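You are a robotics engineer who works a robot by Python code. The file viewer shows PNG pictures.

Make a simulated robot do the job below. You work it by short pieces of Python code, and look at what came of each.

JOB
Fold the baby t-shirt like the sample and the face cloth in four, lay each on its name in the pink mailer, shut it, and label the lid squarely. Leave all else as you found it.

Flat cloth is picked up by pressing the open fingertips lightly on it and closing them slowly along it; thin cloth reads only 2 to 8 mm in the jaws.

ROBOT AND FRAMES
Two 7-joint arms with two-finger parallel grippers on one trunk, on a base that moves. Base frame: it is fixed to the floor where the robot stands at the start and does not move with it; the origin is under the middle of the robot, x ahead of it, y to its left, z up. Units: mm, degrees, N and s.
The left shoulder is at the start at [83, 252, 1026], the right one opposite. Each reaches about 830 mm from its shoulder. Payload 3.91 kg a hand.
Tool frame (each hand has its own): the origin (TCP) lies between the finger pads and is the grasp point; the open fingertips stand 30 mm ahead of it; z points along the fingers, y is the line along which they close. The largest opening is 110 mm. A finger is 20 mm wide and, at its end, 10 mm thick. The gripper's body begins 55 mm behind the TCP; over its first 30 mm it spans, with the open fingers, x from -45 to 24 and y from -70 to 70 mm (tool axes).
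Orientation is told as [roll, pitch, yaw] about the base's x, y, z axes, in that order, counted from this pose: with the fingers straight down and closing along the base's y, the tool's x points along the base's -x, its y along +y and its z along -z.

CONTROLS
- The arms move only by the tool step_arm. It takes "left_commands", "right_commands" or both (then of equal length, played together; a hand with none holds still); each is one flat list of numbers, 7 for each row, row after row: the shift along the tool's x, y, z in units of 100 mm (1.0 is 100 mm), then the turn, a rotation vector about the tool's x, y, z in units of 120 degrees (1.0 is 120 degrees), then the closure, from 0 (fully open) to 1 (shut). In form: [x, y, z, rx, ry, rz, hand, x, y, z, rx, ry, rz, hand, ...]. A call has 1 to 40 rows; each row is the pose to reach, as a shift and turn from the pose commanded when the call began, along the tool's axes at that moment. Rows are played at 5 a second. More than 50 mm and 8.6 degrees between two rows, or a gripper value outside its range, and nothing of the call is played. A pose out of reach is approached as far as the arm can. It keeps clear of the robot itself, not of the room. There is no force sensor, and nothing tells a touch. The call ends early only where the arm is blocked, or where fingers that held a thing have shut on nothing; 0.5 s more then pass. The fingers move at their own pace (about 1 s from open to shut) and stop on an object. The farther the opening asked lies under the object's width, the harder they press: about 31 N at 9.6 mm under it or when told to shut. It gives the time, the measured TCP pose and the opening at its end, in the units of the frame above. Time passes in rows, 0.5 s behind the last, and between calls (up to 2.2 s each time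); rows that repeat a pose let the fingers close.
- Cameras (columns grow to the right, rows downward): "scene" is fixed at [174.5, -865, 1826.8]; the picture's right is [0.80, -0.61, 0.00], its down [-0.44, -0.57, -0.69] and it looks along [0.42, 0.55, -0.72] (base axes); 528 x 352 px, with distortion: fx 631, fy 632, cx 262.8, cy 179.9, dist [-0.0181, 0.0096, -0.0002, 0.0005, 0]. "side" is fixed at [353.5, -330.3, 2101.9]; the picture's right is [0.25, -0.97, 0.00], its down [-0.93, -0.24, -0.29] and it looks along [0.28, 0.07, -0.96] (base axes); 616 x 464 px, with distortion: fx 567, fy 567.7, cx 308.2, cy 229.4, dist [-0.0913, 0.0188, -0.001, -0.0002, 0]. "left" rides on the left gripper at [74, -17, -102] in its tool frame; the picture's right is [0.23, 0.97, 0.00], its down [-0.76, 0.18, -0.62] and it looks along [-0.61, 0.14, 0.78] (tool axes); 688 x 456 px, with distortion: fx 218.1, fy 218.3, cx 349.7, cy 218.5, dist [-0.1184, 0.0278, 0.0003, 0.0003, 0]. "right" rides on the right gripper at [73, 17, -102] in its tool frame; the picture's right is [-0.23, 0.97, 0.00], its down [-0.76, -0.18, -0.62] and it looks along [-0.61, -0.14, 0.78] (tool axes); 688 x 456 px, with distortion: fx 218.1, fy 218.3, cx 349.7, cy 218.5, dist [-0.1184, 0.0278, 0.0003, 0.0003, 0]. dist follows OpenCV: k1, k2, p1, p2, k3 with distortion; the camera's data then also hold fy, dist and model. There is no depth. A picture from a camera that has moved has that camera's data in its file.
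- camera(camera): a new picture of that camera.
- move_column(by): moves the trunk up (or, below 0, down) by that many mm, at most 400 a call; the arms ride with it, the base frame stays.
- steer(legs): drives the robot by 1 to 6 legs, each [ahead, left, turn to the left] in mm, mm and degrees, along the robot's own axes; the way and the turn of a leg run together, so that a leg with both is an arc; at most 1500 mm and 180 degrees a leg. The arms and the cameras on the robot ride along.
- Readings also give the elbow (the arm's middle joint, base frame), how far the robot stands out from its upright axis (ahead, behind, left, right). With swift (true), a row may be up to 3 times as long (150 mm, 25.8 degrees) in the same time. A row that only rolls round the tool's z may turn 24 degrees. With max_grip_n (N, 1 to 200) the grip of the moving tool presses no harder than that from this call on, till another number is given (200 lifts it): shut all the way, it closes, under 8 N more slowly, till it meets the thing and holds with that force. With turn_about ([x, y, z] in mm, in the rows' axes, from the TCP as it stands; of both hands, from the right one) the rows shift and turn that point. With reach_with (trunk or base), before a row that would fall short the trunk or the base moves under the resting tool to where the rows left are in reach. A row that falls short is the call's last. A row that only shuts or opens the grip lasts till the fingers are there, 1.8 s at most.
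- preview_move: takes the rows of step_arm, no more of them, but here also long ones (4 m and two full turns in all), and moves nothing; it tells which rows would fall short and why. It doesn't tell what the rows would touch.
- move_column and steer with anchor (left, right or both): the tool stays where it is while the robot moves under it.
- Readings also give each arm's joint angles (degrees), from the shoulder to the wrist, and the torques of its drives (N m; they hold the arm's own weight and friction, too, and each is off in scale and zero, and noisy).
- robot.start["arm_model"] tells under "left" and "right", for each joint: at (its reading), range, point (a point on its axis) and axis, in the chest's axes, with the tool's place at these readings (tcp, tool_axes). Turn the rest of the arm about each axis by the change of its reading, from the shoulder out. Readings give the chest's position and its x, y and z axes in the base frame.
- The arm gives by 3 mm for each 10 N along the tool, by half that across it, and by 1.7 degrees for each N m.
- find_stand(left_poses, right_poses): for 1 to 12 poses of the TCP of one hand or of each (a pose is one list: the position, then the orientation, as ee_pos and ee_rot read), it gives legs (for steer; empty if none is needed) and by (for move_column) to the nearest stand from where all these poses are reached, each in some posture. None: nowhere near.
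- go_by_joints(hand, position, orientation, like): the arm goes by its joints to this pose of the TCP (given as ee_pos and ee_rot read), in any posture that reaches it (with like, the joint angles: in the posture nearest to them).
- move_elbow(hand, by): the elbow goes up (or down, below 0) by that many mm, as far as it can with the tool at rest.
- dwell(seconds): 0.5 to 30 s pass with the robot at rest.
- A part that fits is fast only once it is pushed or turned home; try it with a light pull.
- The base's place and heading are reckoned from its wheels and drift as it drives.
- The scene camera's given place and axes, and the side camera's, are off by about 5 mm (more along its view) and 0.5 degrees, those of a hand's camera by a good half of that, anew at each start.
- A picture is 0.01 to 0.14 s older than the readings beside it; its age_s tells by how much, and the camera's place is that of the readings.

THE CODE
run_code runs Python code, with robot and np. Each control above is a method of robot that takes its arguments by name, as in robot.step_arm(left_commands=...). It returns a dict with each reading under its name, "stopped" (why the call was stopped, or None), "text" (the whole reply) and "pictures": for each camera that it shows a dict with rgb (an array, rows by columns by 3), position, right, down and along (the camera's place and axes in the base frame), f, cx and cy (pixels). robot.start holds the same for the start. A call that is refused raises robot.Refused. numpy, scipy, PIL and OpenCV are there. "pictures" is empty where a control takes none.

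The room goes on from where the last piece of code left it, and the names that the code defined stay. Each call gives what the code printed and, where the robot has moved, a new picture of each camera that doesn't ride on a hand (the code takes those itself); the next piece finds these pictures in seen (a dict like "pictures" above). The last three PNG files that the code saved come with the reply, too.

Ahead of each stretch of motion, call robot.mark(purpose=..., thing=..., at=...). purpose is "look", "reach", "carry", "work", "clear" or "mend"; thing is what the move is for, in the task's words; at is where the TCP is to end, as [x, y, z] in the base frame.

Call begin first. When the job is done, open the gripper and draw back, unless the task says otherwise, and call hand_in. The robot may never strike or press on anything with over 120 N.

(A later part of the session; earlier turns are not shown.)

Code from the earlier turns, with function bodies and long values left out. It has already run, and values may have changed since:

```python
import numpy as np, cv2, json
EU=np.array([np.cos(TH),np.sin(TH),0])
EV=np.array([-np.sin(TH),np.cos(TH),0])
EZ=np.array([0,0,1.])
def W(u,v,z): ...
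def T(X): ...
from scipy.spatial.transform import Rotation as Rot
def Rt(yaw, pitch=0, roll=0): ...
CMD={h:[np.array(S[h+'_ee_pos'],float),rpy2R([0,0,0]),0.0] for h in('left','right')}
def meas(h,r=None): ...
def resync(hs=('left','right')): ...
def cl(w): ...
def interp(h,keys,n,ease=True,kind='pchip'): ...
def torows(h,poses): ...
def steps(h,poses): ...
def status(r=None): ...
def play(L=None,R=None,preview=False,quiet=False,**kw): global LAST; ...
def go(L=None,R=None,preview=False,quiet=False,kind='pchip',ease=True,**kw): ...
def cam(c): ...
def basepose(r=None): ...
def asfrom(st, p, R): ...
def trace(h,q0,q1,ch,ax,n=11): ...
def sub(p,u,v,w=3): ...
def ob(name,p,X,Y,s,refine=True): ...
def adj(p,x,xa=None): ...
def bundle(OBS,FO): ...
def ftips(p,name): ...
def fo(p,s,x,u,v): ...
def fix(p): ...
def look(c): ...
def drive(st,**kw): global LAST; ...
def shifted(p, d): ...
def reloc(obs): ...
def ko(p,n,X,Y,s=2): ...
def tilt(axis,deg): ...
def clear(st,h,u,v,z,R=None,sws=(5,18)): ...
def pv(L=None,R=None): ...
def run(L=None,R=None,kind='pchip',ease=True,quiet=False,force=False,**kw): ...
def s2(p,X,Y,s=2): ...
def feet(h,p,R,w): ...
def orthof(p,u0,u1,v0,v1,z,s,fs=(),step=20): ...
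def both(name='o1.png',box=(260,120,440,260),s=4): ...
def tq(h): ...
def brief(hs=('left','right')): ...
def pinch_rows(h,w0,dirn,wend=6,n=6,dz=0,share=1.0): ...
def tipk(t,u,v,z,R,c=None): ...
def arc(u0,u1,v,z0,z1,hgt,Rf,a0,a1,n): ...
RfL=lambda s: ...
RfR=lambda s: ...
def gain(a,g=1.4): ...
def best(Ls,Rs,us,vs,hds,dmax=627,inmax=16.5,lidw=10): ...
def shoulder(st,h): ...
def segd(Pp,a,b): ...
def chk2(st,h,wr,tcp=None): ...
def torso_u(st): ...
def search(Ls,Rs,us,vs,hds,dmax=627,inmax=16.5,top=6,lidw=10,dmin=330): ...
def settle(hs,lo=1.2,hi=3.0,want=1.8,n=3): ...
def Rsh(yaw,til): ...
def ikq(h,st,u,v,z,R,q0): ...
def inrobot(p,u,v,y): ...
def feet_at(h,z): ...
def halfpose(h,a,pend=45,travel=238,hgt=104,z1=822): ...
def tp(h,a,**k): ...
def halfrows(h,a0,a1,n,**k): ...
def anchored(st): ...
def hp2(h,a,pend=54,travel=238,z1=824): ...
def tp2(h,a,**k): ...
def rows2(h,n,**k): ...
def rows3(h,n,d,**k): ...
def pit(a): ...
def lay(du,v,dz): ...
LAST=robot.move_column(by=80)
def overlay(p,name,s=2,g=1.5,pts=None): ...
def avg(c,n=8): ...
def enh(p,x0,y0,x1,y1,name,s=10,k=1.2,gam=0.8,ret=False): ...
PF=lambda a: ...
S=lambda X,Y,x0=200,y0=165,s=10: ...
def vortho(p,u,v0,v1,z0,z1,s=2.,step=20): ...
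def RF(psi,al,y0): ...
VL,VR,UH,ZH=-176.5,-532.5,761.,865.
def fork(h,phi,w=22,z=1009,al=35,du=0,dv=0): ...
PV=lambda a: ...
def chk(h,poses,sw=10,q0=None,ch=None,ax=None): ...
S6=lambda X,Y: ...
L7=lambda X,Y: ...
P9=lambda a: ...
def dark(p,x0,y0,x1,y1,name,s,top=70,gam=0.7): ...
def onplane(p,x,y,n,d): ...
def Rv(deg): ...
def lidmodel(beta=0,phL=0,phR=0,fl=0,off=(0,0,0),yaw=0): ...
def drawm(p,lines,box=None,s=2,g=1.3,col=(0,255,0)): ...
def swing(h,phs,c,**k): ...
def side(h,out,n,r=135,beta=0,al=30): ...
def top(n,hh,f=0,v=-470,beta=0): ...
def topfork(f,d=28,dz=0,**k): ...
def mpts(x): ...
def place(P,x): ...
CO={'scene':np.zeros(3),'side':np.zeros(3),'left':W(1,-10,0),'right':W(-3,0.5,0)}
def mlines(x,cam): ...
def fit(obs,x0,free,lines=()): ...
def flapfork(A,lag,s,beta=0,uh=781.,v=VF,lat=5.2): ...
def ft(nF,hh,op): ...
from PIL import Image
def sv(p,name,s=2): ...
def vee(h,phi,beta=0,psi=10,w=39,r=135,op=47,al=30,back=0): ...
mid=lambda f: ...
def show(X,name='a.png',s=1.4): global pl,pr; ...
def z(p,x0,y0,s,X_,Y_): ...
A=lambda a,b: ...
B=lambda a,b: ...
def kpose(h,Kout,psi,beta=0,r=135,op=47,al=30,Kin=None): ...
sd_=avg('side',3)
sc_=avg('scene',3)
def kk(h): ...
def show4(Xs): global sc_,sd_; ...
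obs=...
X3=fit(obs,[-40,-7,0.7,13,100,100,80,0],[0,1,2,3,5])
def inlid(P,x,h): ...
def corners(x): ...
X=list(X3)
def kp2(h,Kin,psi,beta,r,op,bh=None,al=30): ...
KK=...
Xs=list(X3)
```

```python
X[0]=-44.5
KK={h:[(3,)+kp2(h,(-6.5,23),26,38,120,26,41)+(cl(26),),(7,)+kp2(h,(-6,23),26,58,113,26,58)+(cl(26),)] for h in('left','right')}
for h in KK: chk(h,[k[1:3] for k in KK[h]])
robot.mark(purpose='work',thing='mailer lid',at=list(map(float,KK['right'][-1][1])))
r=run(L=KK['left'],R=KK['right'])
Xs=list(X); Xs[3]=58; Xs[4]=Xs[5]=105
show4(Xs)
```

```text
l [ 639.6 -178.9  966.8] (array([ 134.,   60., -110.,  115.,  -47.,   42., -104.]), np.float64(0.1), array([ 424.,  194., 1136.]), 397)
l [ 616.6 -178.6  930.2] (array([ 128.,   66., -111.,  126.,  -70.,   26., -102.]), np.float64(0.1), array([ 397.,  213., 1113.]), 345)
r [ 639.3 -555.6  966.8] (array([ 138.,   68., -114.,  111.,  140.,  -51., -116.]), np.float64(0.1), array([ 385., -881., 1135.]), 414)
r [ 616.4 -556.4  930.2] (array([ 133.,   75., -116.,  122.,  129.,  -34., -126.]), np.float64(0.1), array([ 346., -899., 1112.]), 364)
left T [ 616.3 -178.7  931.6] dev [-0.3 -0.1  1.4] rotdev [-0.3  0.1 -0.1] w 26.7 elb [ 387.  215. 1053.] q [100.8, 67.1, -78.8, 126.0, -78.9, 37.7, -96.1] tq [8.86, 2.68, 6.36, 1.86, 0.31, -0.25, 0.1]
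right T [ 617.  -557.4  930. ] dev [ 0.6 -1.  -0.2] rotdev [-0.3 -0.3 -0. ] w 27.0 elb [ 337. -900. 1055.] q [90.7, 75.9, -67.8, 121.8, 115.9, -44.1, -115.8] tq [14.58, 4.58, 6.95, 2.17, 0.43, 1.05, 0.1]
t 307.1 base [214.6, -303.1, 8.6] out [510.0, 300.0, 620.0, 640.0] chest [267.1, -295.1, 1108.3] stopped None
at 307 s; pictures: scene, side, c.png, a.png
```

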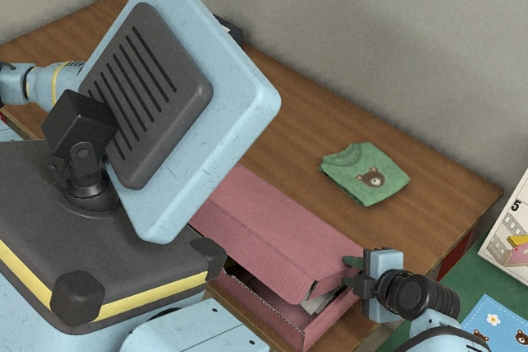

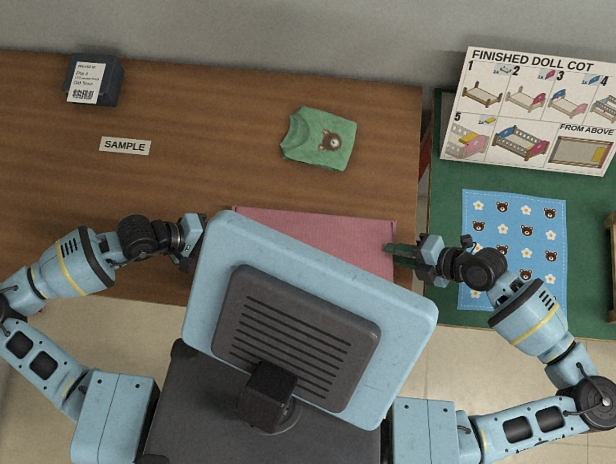

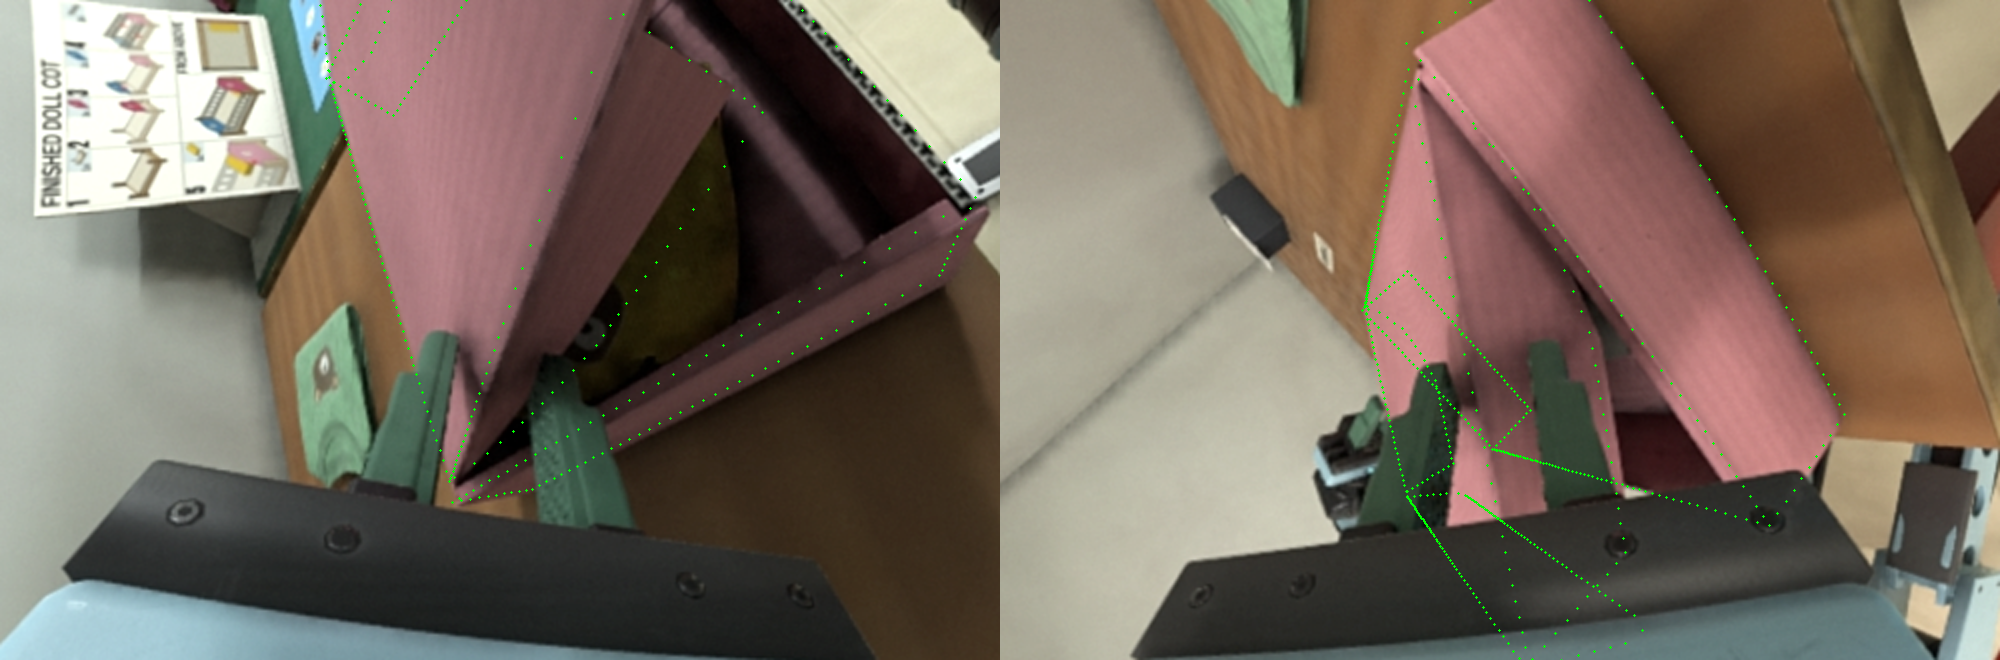

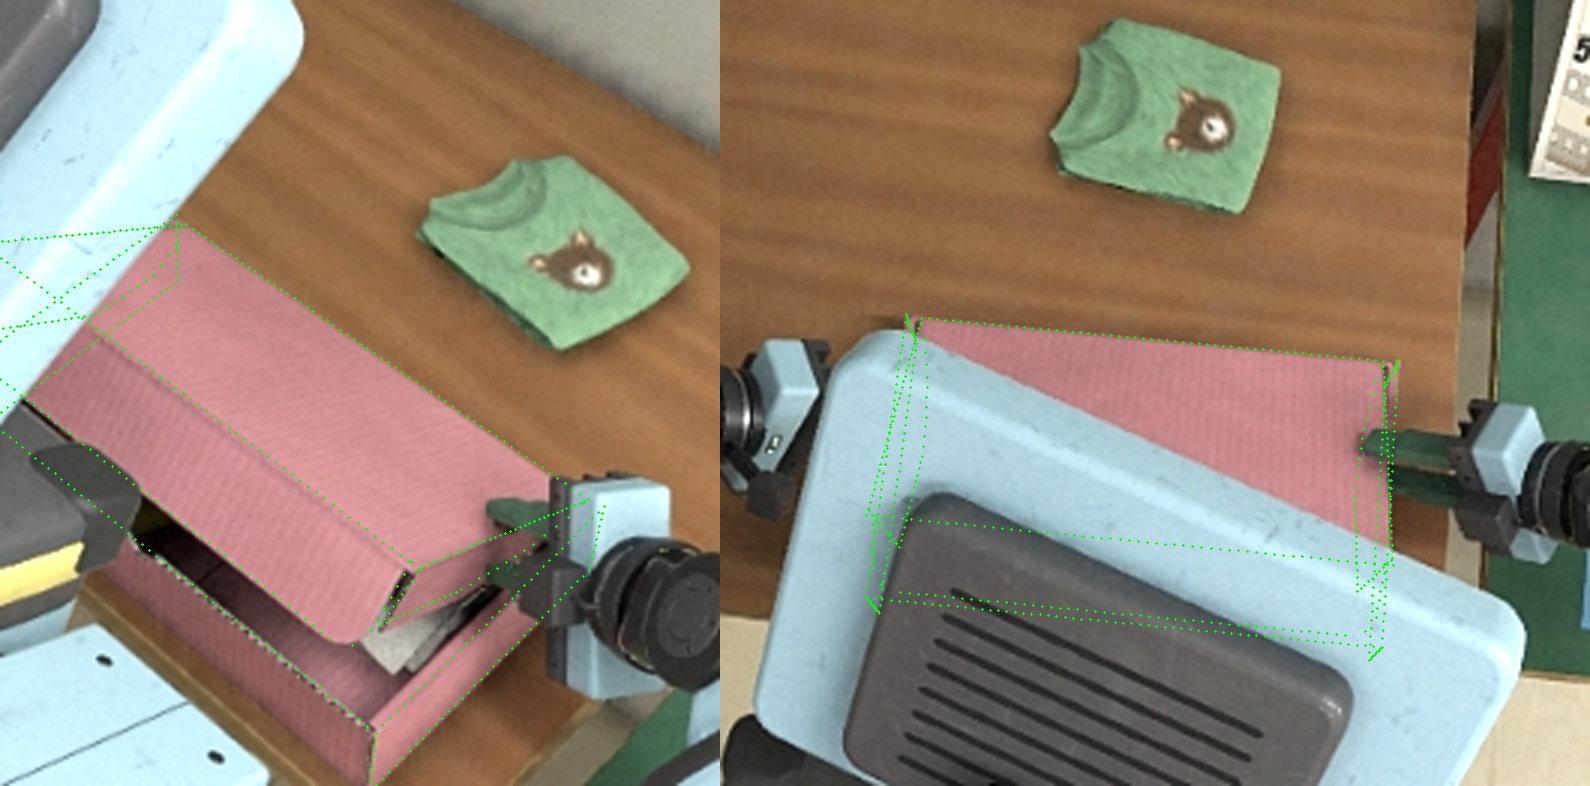

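```python
X[0]=-45
def kp3(h,Kr,psi,beta,r,op,bh=None,al=30):
    """by the rear fingertip's upper inner corner"""
    s=1 if h=='left' else -1; Rb=tilt(EV,-beta); H=W(762,VL if s>0 else VR,865)
    R=tilt(EZ,X[2])@tilt(EV,-(beta if bh is None else bh))@RF(-(90+psi)*s,al,180 if s>0 else 0)
    c=place(H+Rb@(EZ*r-EU*Kr[1])+EV*s*Kr[0],X)+CO[h]
    return c-s*10*R[:,0]+op/2*R[:,1]-30*R[:,2],R
KK={h:[(3,)+kp3(h,(-19,-0.5),43,60,112,31,60)+(cl(31),),(7,)+kp3(h,(-23,-1),62,67,111,44,62)+(cl(44),)] for h in('left','right')}
for h in KK:
    print(T(kp3(h,(-17.4,-0.4),26,58,113,26)[0]),T(CMD[h][0])); chk(h,[k[1:3] for k in KK[h]])
def vflap(aU,hU,op,ti=22,v=-385):
    """right hand astride the flap crease; (aU,hU): upper fingertip's inner edge, from the hinge toward me and up"""
    R=tilt(EZ,X[2])@tilt(EV,-ti)@Rt(90); y=R[:,1]*np.sign(-R[:,1]@EU)
    c=place(W(762-aU,v,865+hU),X)+CO['right']
    return c+op/2*y-30*R[:,2],R
PP=[vflap(152,100,80),vflap(152,66,80),vflap(162,33,52),vflap(165,2,72)]
chk('right',PP); print(pv(R=PP))
chk('left',[(W(730,-370,900),Rt(0)),(W(730,-370,860),Rt(0))])
```

```text
[ 616.2 -178.6  930.2] [ 616.6 -178.6  930.2]
l [ 618.8 -180.5  933.1] (array([ 133.,   60., -110.,  124.,  -74.,   41., -100.]), np.float64(0.1), array([ 425.,  194., 1133.]), 356)
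l [ 616.8 -183.8  927.3] (array([ 134.,   52., -106.,  122.,  -81.,   57.,  -99.]), np.float64(0.1), array([ 459.,  165., 1145.]), 365)
[ 615.9 -556.4  930.2] [ 616.4 -556.4  930.2]
r [ 618.5 -554.4  933.1] (array([ 139.,   69., -116.,  121.,  117.,  -46., -119.]), np.float64(0.1), array([ 375., -886., 1132.]), 369)
r [ 616.4 -551.2  927.3] (array([ 139.,   62., -112.,  121.,  105.,  -59., -114.]), np.float64(0.1), array([ 409., -866., 1145.]), 368)
r [ 514.  -393.7  977.8] (array([135.,  23., -90., 138.,  84., -93.,  25.]), np.float64(0.1), array([ 544., -685., 1180.]), 286)
r [ 514.  -393.7  943.8] (array([132.,  22., -95., 139.,  77., -91.,  27.]), np.float64(0.1), array([ 550., -681., 1161.]), 281)
r [ 517.  -393.7  916.1] (array([129.,  22., -99., 139.,  72., -90.,  28.]), np.float64(0.1), array([ 554., -679., 1145.]), 282)
r [ 504.7 -393.8  881.3] (array([ 126.,   20., -104.,  140.,   65.,  -90.,   32.]), np.float64(0.1), array([ 559., -669., 1123.]), 276)
right hand would fall short: row 1, 2, 3, 4 (row 1: joint 4 at its end (1 is at the shoulder); short by 104.0 mm and 34.0 degrees; another posture of the arm reaches the last pose; with reach_with the robot looks for a place from which the rows are in reach)
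l [ 730. -370.  900.] (array([ 124.,    0.,  -99.,   65.,  -82.,   84., -116.]), np.float64(0.1), array([ 569., -108., 1119.]), 572)
l [ 730. -370.  860.] (array([ 121.,   -0., -101.,   64.,  -84.,   80., -116.]), np.float64(0.1), array([ 570., -110., 1098.]), 574)
at 307 s; pictures: scene, side
```

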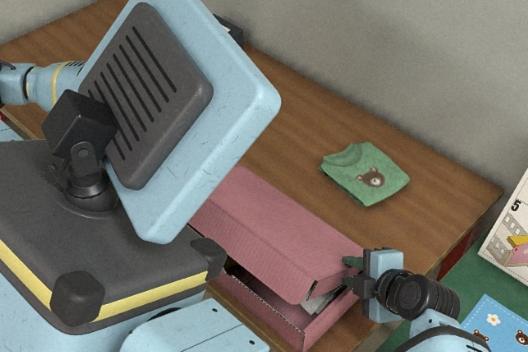

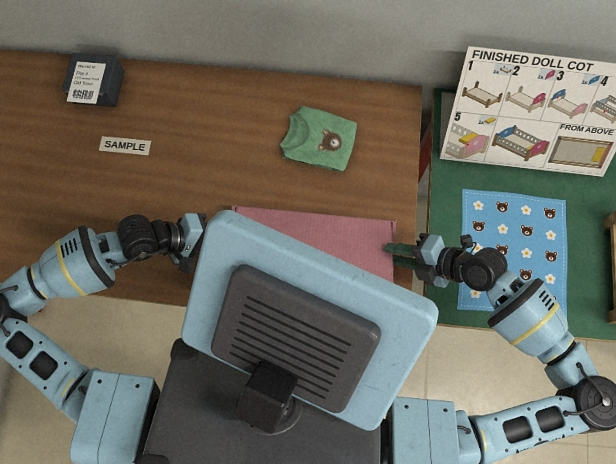

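```python
robot.mark(purpose='work',thing='mailer lid',at=list(map(float,KK['right'][-1][1])))
r=run(L=KK['left'],R=KK['right'])
Xs=list(X); Xs[3]=67; Xs[4]=Xs[5]=89
show4(Xs)
print([ (j['range']) for j in robot.start['arm_model']['right']['joints']] if 'joints' in robot.start['arm_model']['right'] else robot.start['arm_model']['right'].keys())
```

```text
left T [ 616.8 -184.6  928. ] dev [ 0.  -0.8  0.7] rotdev [-0.1  0.1 -0. ] w 43.7 elb [ 462.  167. 1082.] q [115.0, 52.9, -83.7, 121.7, -86.9, 69.4, -97.7] tq [12.26, 0.99, 6.93, 0.21, 0.23, -0.14, 0.05]
right T [ 617.4 -551.6  927.2] dev [ 1.  -0.4 -0.1] rotdev [ 0.1 -0.2 -0.2] w 44.0 elb [ 410. -867. 1059.] q [103.8, 62.8, -70.6, 121.1, 95.5, -75.2, -110.4] tq [16.56, 3.18, 6.16, 0.76, 0.15, 0.2, 0.06]
t 309.1 base [214.6, -303.1, 8.6] out [540.0, 300.0, 570.0, 610.0] chest [267.4, -295.0, 1108.2] stopped None
dict_keys(['at', 'range', 'point', 'axis', 'slides', 'tcp', 'tool_axes'])
at 309 s; pictures: scene, side, c.png, a.png
```

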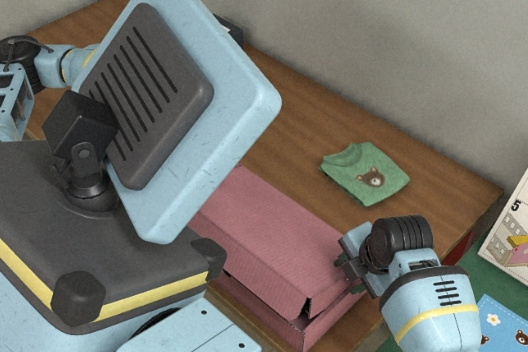

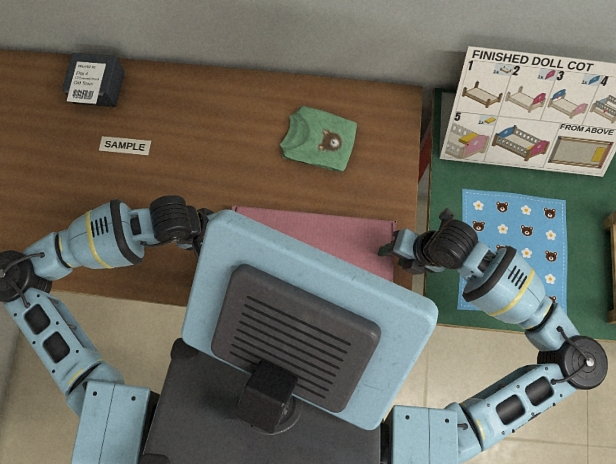

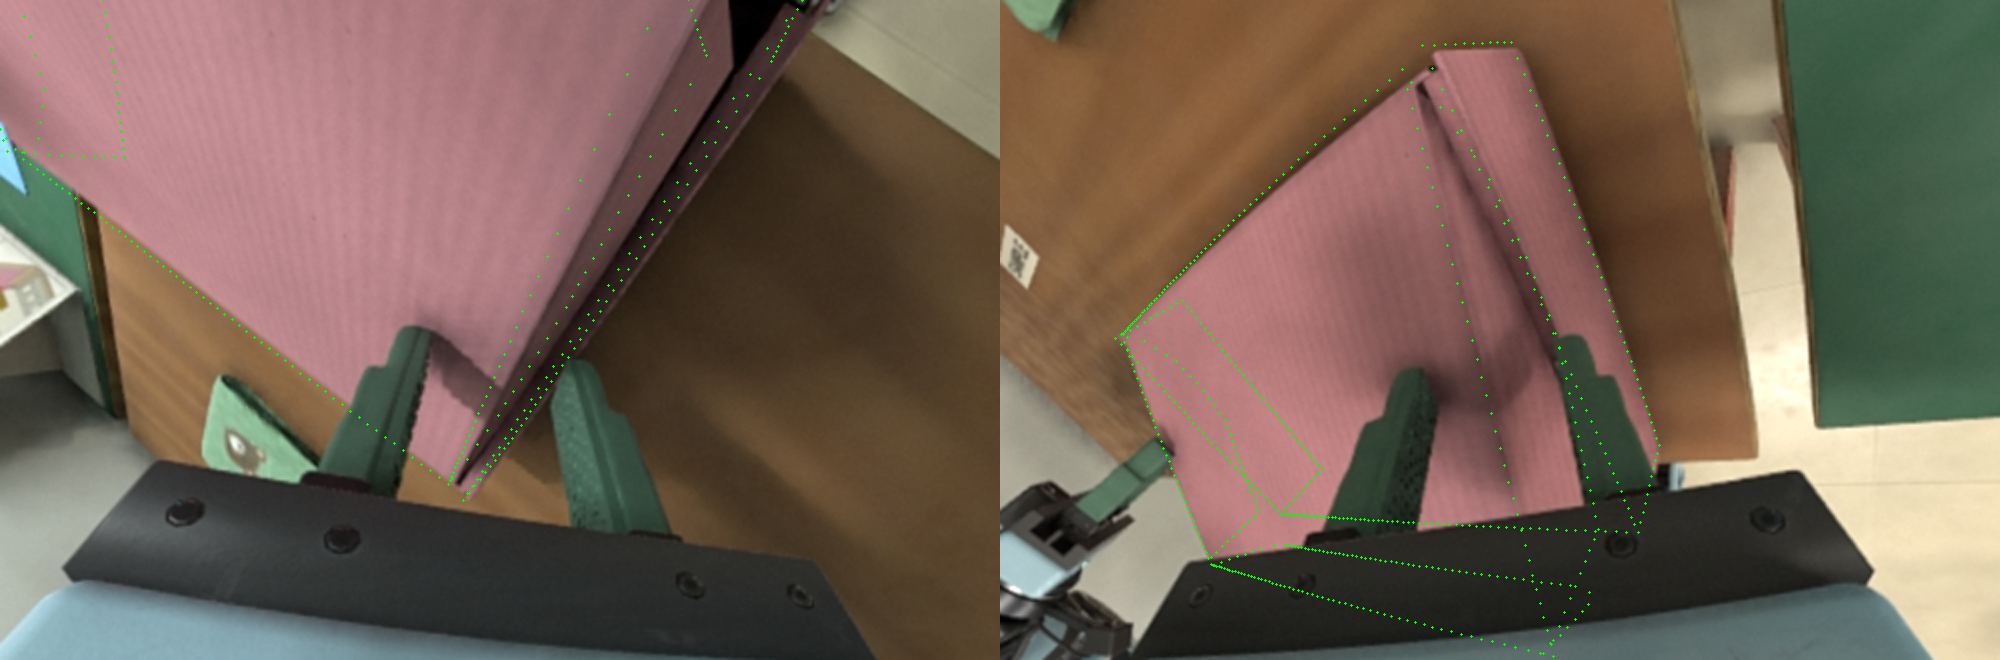

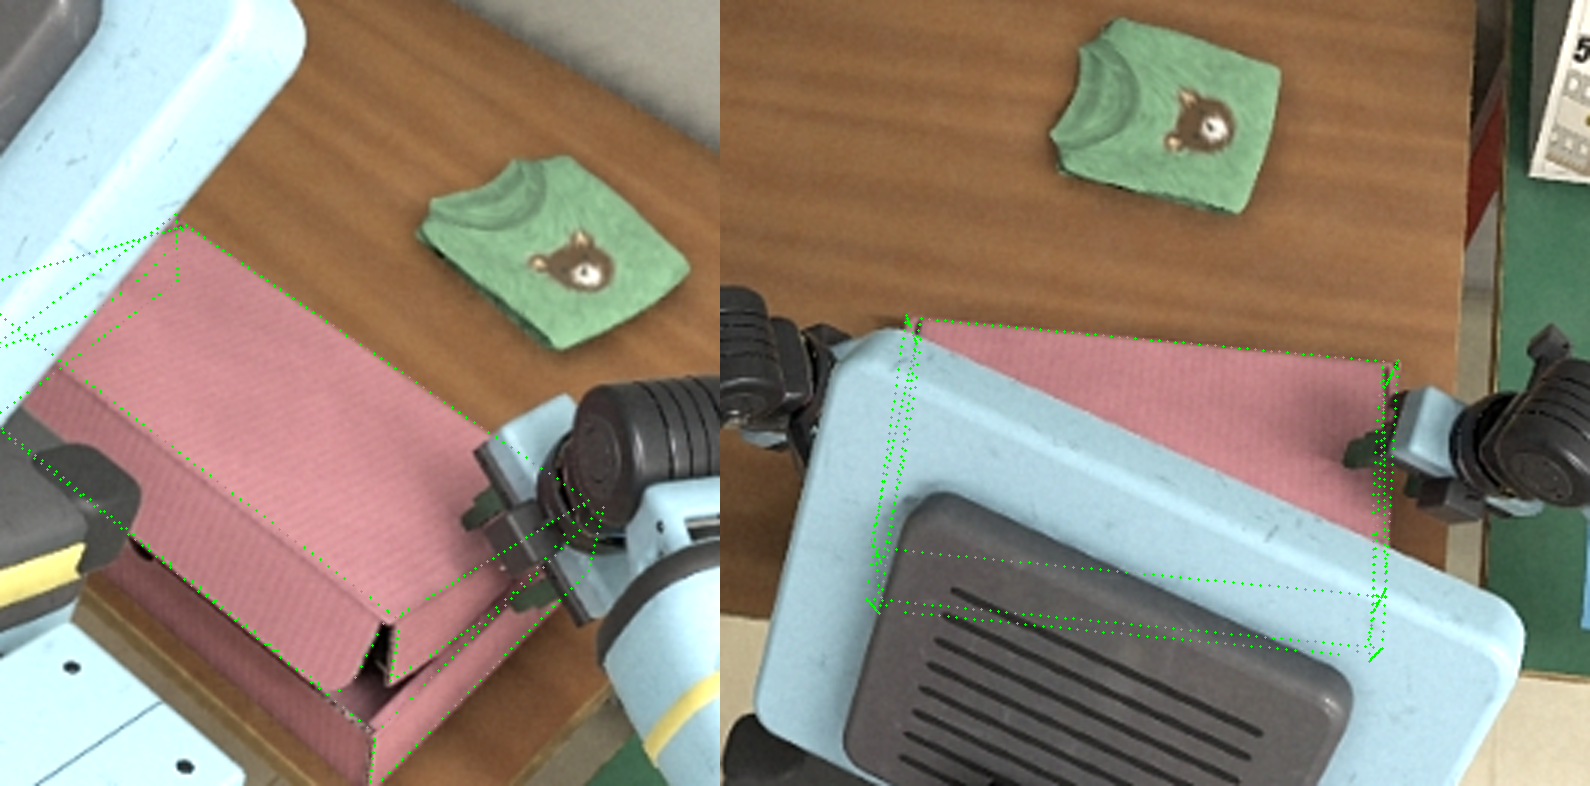

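```python
print(robot.start['arm_model']['right']['range'])
pA,RA=vflap(153,71,92,v=-375)
Rc=CMD['right'][1]; rvec=Rot.from_matrix(Rc.T@RA).as_rotvec(); mid=lambda f:Rc@Rot.from_rotvec(rvec*f).as_matrix()
print(np.degrees(np.linalg.norm(rvec)), T(pA+30*RA[:,2]))
KR=[tipk(3,612,-528,945,mid(.12),cl(55)),tipk(8,580,-440,985,tilt(EV,10)@mid(.6),cl(92)),tipk(12,525,-388,975,tilt(EV,5)@mid(.97),cl(92)),(15,pA,RA,cl(92))]
chk('right',[k[1:3] for k in KR])
play(R=interp('right',KR,15),preview=True)
```

```text
[[-66.0, 170.0], [-23.0, 147.0], [-147.0, 147.0], [2.0, 144.0], [-164.0, 164.0], [-115.0, 115.0], [-172.0, 172.0]]
76.44065198777164 [ 518.6 -383.6  918.8]
r [ 607.8 -539.6  972.4] (array([ 147.,   62., -113.,  125.,  106.,  -60.,  -99.]), np.float64(0.1), array([ 404., -864., 1172.]), 349)
r [ 575.2 -446.3 1013.9] (array([143.,  43., -96., 128., 101., -74., -35.]), np.float64(0.1), array([ 481., -789., 1200.]), 338)
r [ 516.2 -388.6 1003.7] (array([138.,  24., -87., 134.,  92., -91.,  17.]), np.float64(0.1), array([ 538., -691., 1196.]), 307)
r [ 507.3 -383.8  946.6] (array([132.,  19., -94., 139.,  78., -92.,  29.]), np.float64(0.1), array([ 554., -667., 1163.]), 283)
steps [(np.float64(26.7), np.float64(9.0))] every row is in reach
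at 309 s; pictures: scene, side
```

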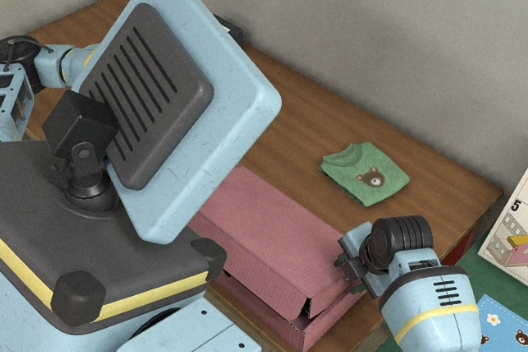

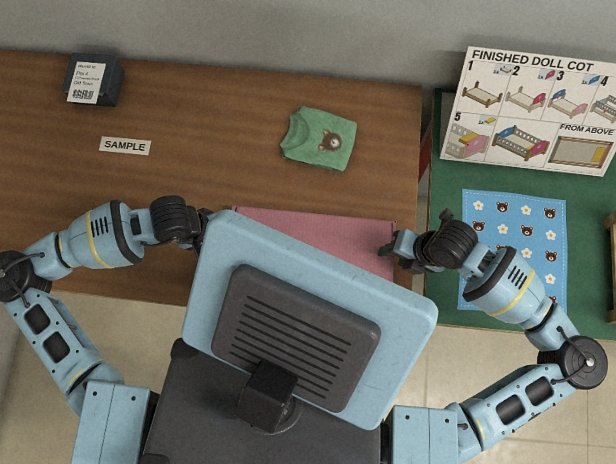

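```python
robot.mark(purpose='reach',thing='mailer lid front flap',at=list(map(float,pA)))
r=run(R=KR)
Xs[3]=66.5
show4(Xs)
pr=avg('right',3); Image.fromarray(drawm(pr,mlines(Xs,'right'),(150,0,550,300),4)).save('b.png')
```

```text
left T [ 616.9 -184.3  928.5] dev [ 0.1 -0.5  1.2] rotdev [-0.2  0.  -0. ] w 44.0 elb [ 461.  167. 1083.] q [115.0, 53.0, -83.7, 121.7, -86.9, 69.2, -97.8] tq [10.74, 0.72, 6.0, 0.52, 0.12, 0.09, 0.01]
right T [ 508.5 -383.4  945.2] dev [ 1.2  0.4 -1.4] rotdev [-0.2 -0.  -0.2] w 91.8 elb [ 560. -666. 1124.] q [124.2, 19.4, -88.3, 138.4, 75.7, -99.6, 27.1] tq [18.83, 0.15, 5.63, -0.06, -0.22, -0.21, 0.11]
t 313.2 base [214.6, -303.1, 8.6] out [490.0, 300.0, 570.0, 400.0] chest [267.3, -295.0, 1108.5] stopped None
at 313 s; pictures: scene, side, c.png, a.png, b.png
```

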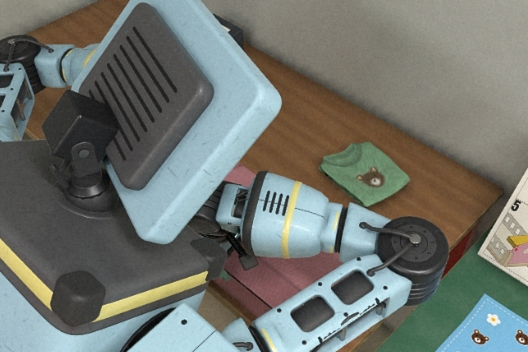

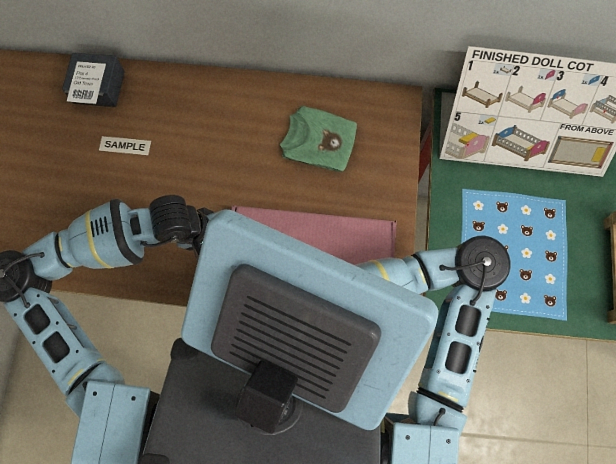

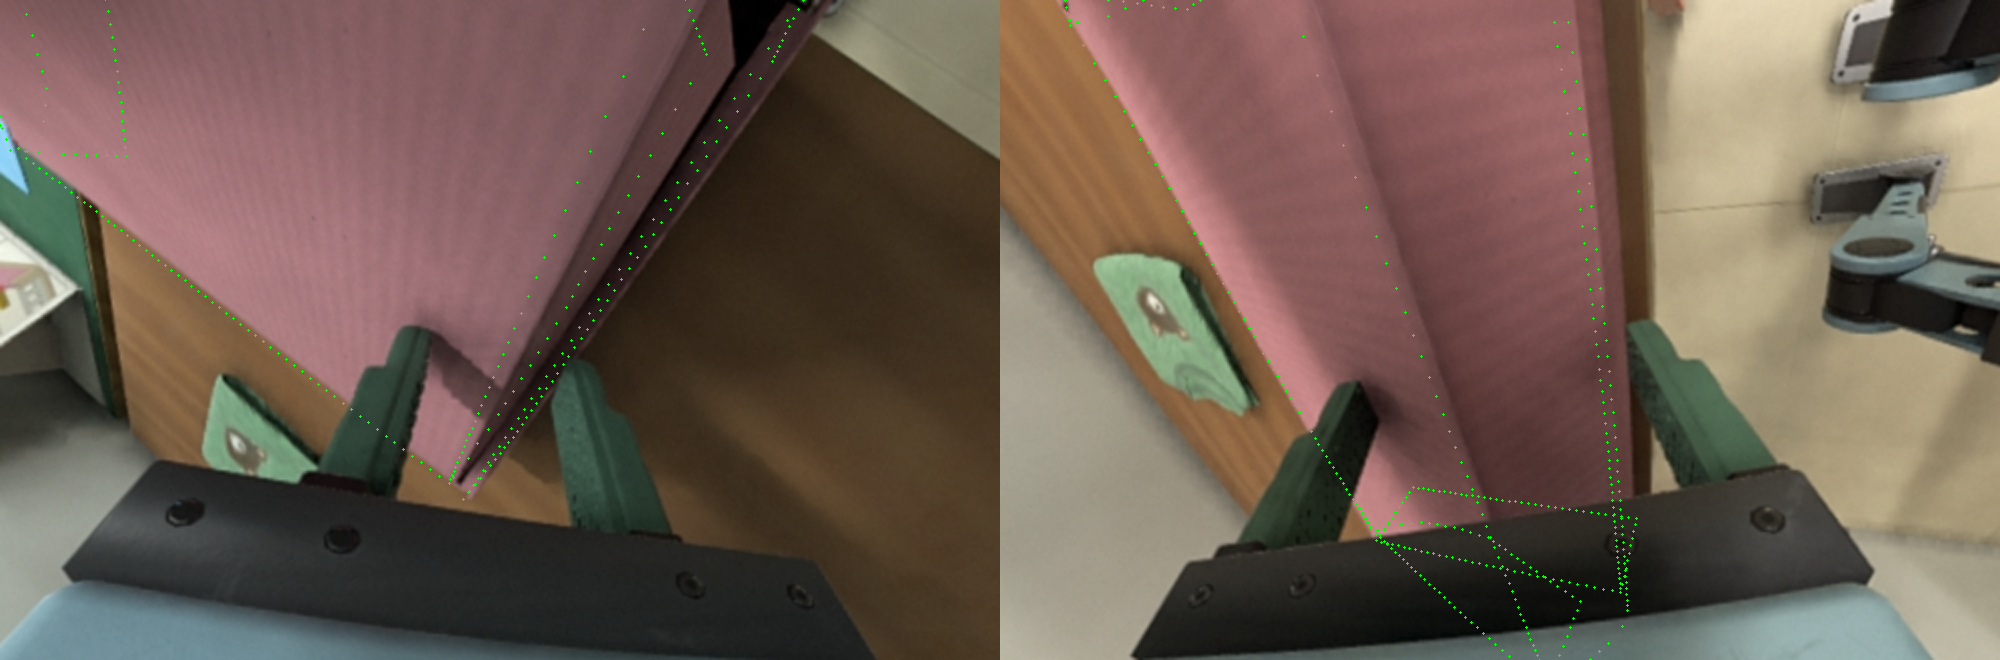

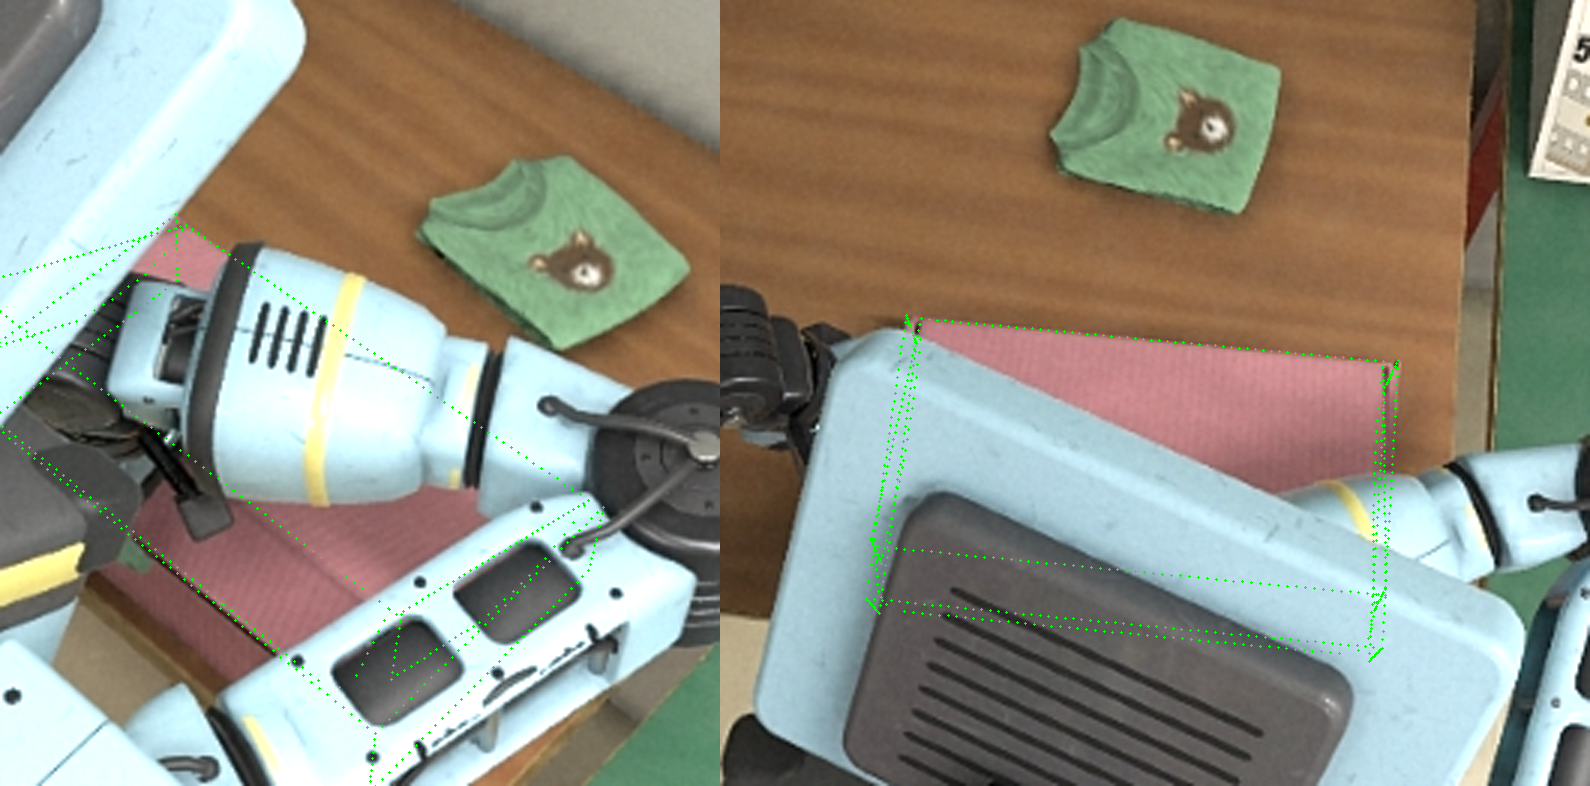

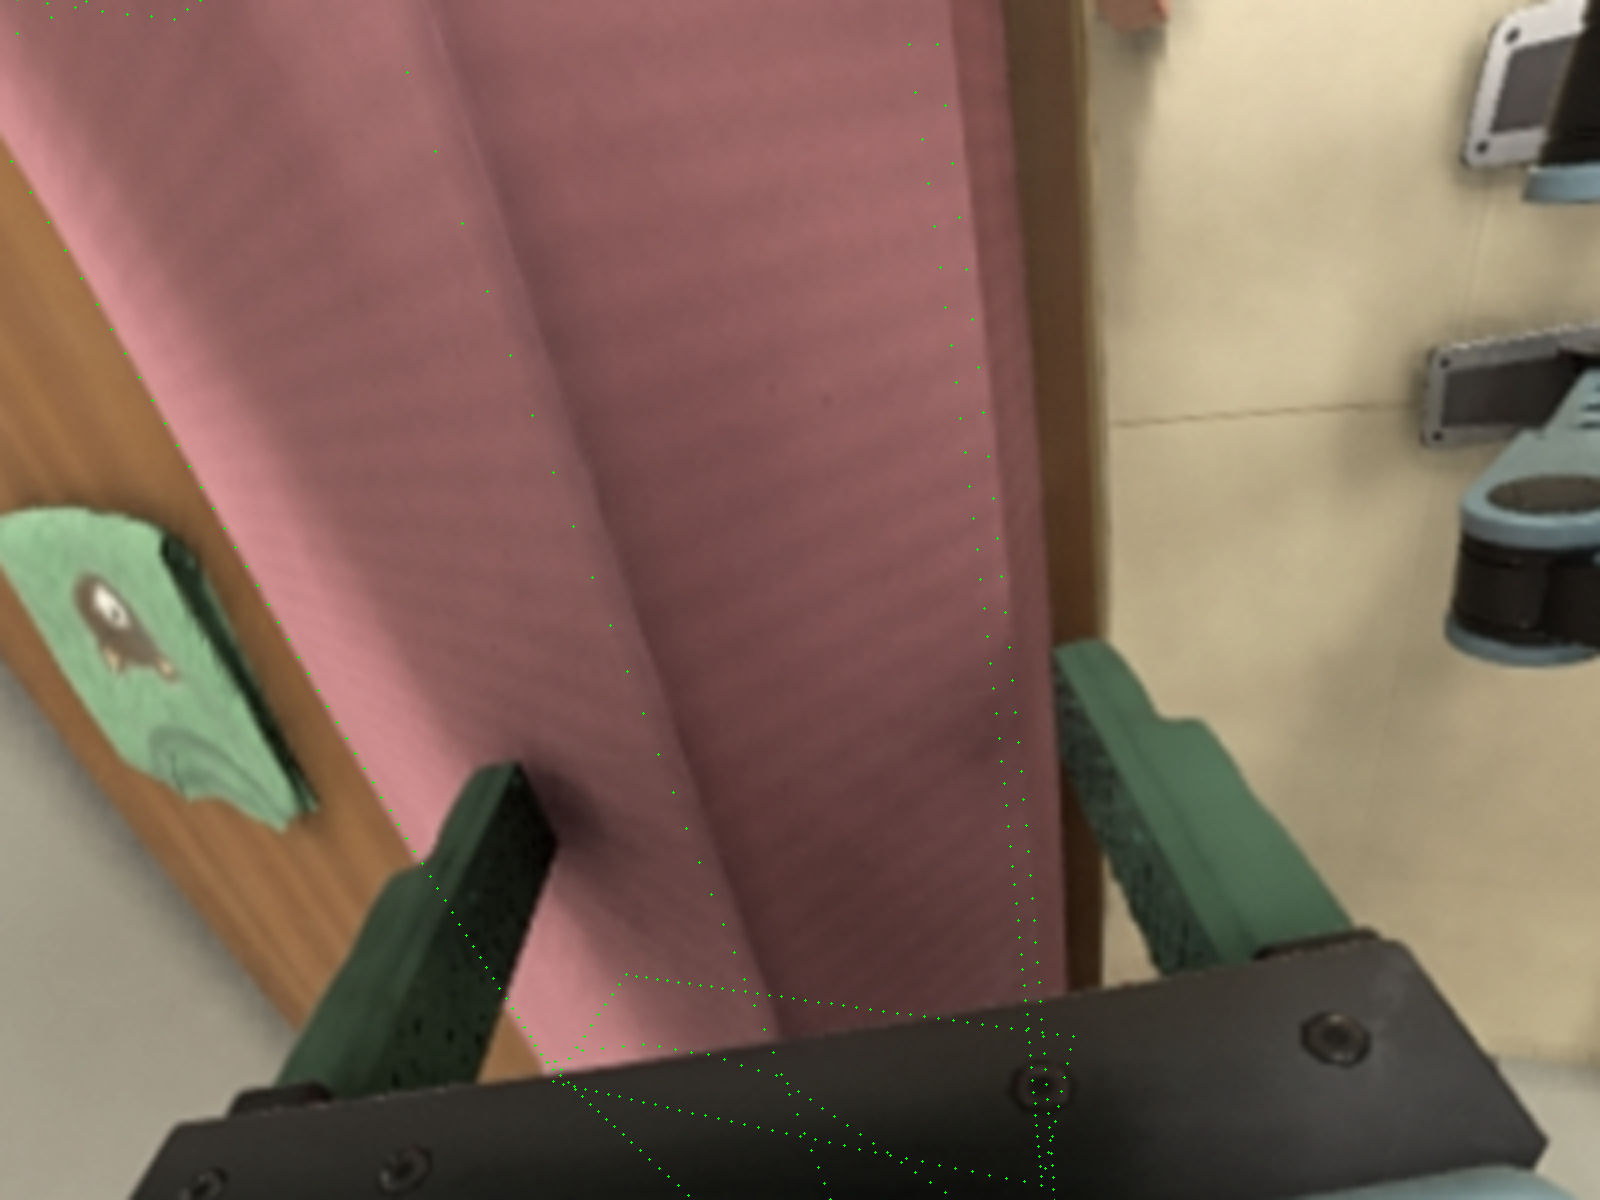

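```python
KR=[(2,)+vflap(153,64,92,v=-375)+(cl(92),)]
Rl=tilt(EZ,X[2])@Rt(0); Rc=CMD['left'][1]; rvec=Rot.from_matrix(Rc.T@Rl).as_rotvec(); mid=lambda f:Rc@Rot.from_rotvec(rvec*f).as_matrix()
tb=T(place(W(763+10+3,-375,838),X)+CO['left']); print(tb,np.degrees(np.linalg.norm(rvec)))
KL=[(2,None,None,None),tipk(5,640,-215,935,mid(.25),cl(60)),tipk(10,tb[0]-2,tb[1]+25,905,mid(.9),cl(90)),tipk(12,tb[0]+3,tb[1]+2,868,Rl,cl(90)),tipk(14,*tb,Rl,cl(90))]
robot.mark(purpose='reach',thing='mailer back wall',at=list(map(float,KL[-1][1])))
r=run(L=KL,R=KR)
Xs[3]=67.5
show4(Xs)
```

```text
[ 732.2 -392.1  838. ] 28.06991401915074
left T [ 731.6 -393.2  868.4] dev [-0.6 -1.1  0.4] rotdev [-0.3  0.1  0.1] w 90.5 elb [ 566. -132. 1084.] q [117.8, -3.9, -94.5, 59.1, -89.3, 85.1, -116.3] tq [17.76, 0.55, 6.06, 0.41, 0.08, 0.09, 0.05]
right T [ 508.7 -384.1  938.5] dev [ 1.4 -0.3 -1.1] rotdev [-0.2 -0.2 -0.2] w 91.8 elb [ 561. -667. 1120.] q [123.5, 19.4, -89.3, 138.6, 74.2, -99.4, 27.4] tq [19.05, 0.96, 5.41, -0.13, -0.14, -0.12, 0.05]
t 316.3 base [214.6, -303.1, 8.6] out [620.0, 300.0, 310.0, 400.0] chest [267.4, -295.0, 1108.4] stopped None
at 316 s; pictures: scene, side, c.png, a.png
```

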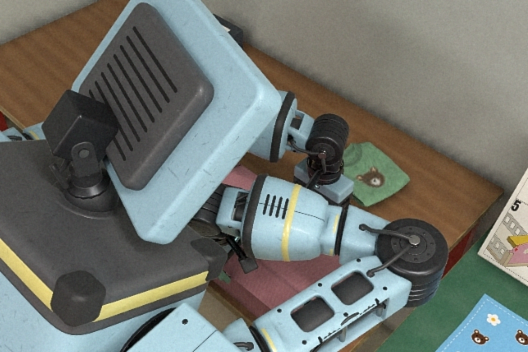

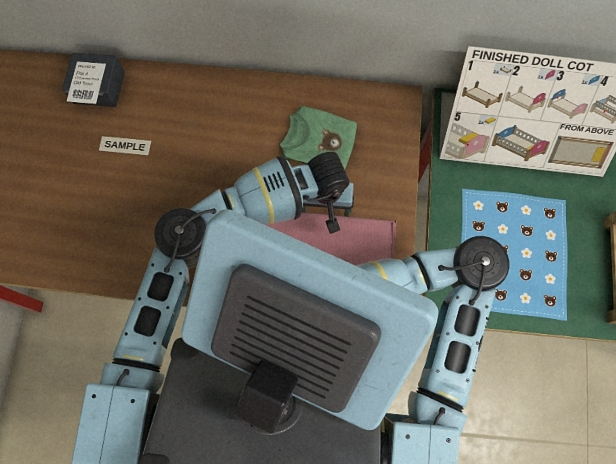

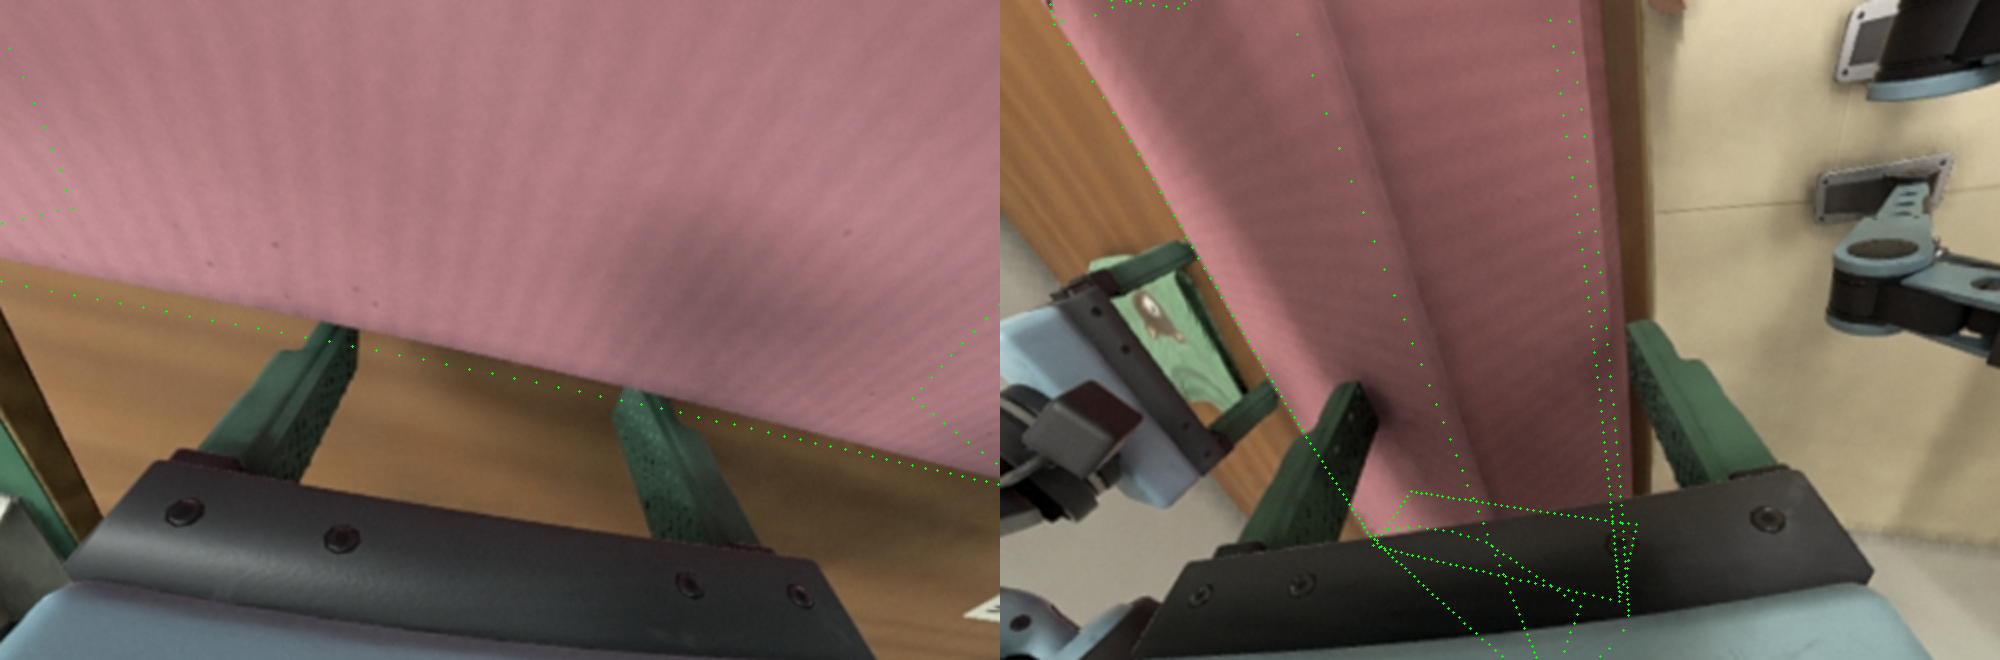

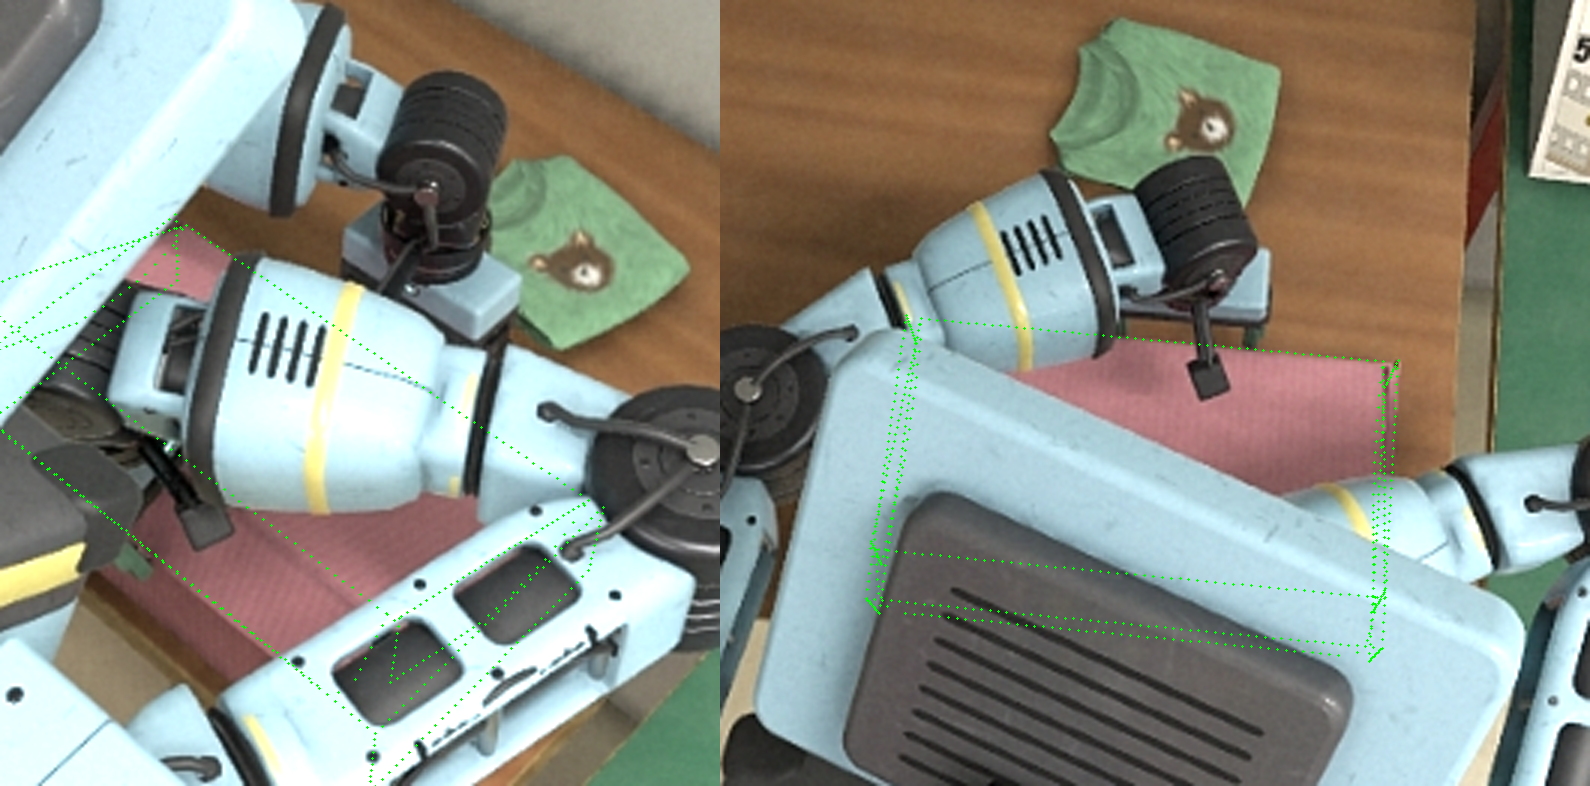

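```python
KL=[(3,CMD['left'][0]-5*EU,None,cl(90))]
KR=[(7,)+vflap(153,64,56,ti=25,v=-375)+(cl(56),)]
robot.mark(purpose='work',thing='mailer lid front flap',at=list(map(float,KR[-1][1])))
r=run(L=KL,R=KR)
Xs[3]=68; Xs[6]=108
show4(Xs)
pr=avg('right',3); Image.fromarray(drawm(pr,mlines(Xs,'right'),(150,0,550,300),4)).save('b.png')
```

```text
left T [ 727.7 -392.9  868.8] dev [ 0.5 -0.8  0.8] rotdev [-0.3  0.1 -0. ] w 90.5 elb [ 567. -130. 1084.] q [117.8, -3.4, -94.5, 60.5, -89.3, 85.0, -115.6] tq [17.42, -0.59, 6.3, 0.34, 0.46, 0.32, 0.08]
right T [ 523.8 -383.7  943.2] dev [ 0.7 -0.1 -1.2] rotdev [-0.1 -0.  -0.2] w 56.7 elb [ 559. -670. 1123.] q [124.3, 20.0, -89.8, 137.6, 71.8, -99.5, 25.7] tq [20.19, 1.33, 5.9, -0.76, -0.53, -0.27, 0.02]
t 317.9 base [214.5, -303.1, 8.6] out [610.0, 300.0, 310.0, 400.0] chest [267.2, -295.1, 1108.4] stopped None
at 318 s; pictures: scene, side, c.png, a.png, b.png
```

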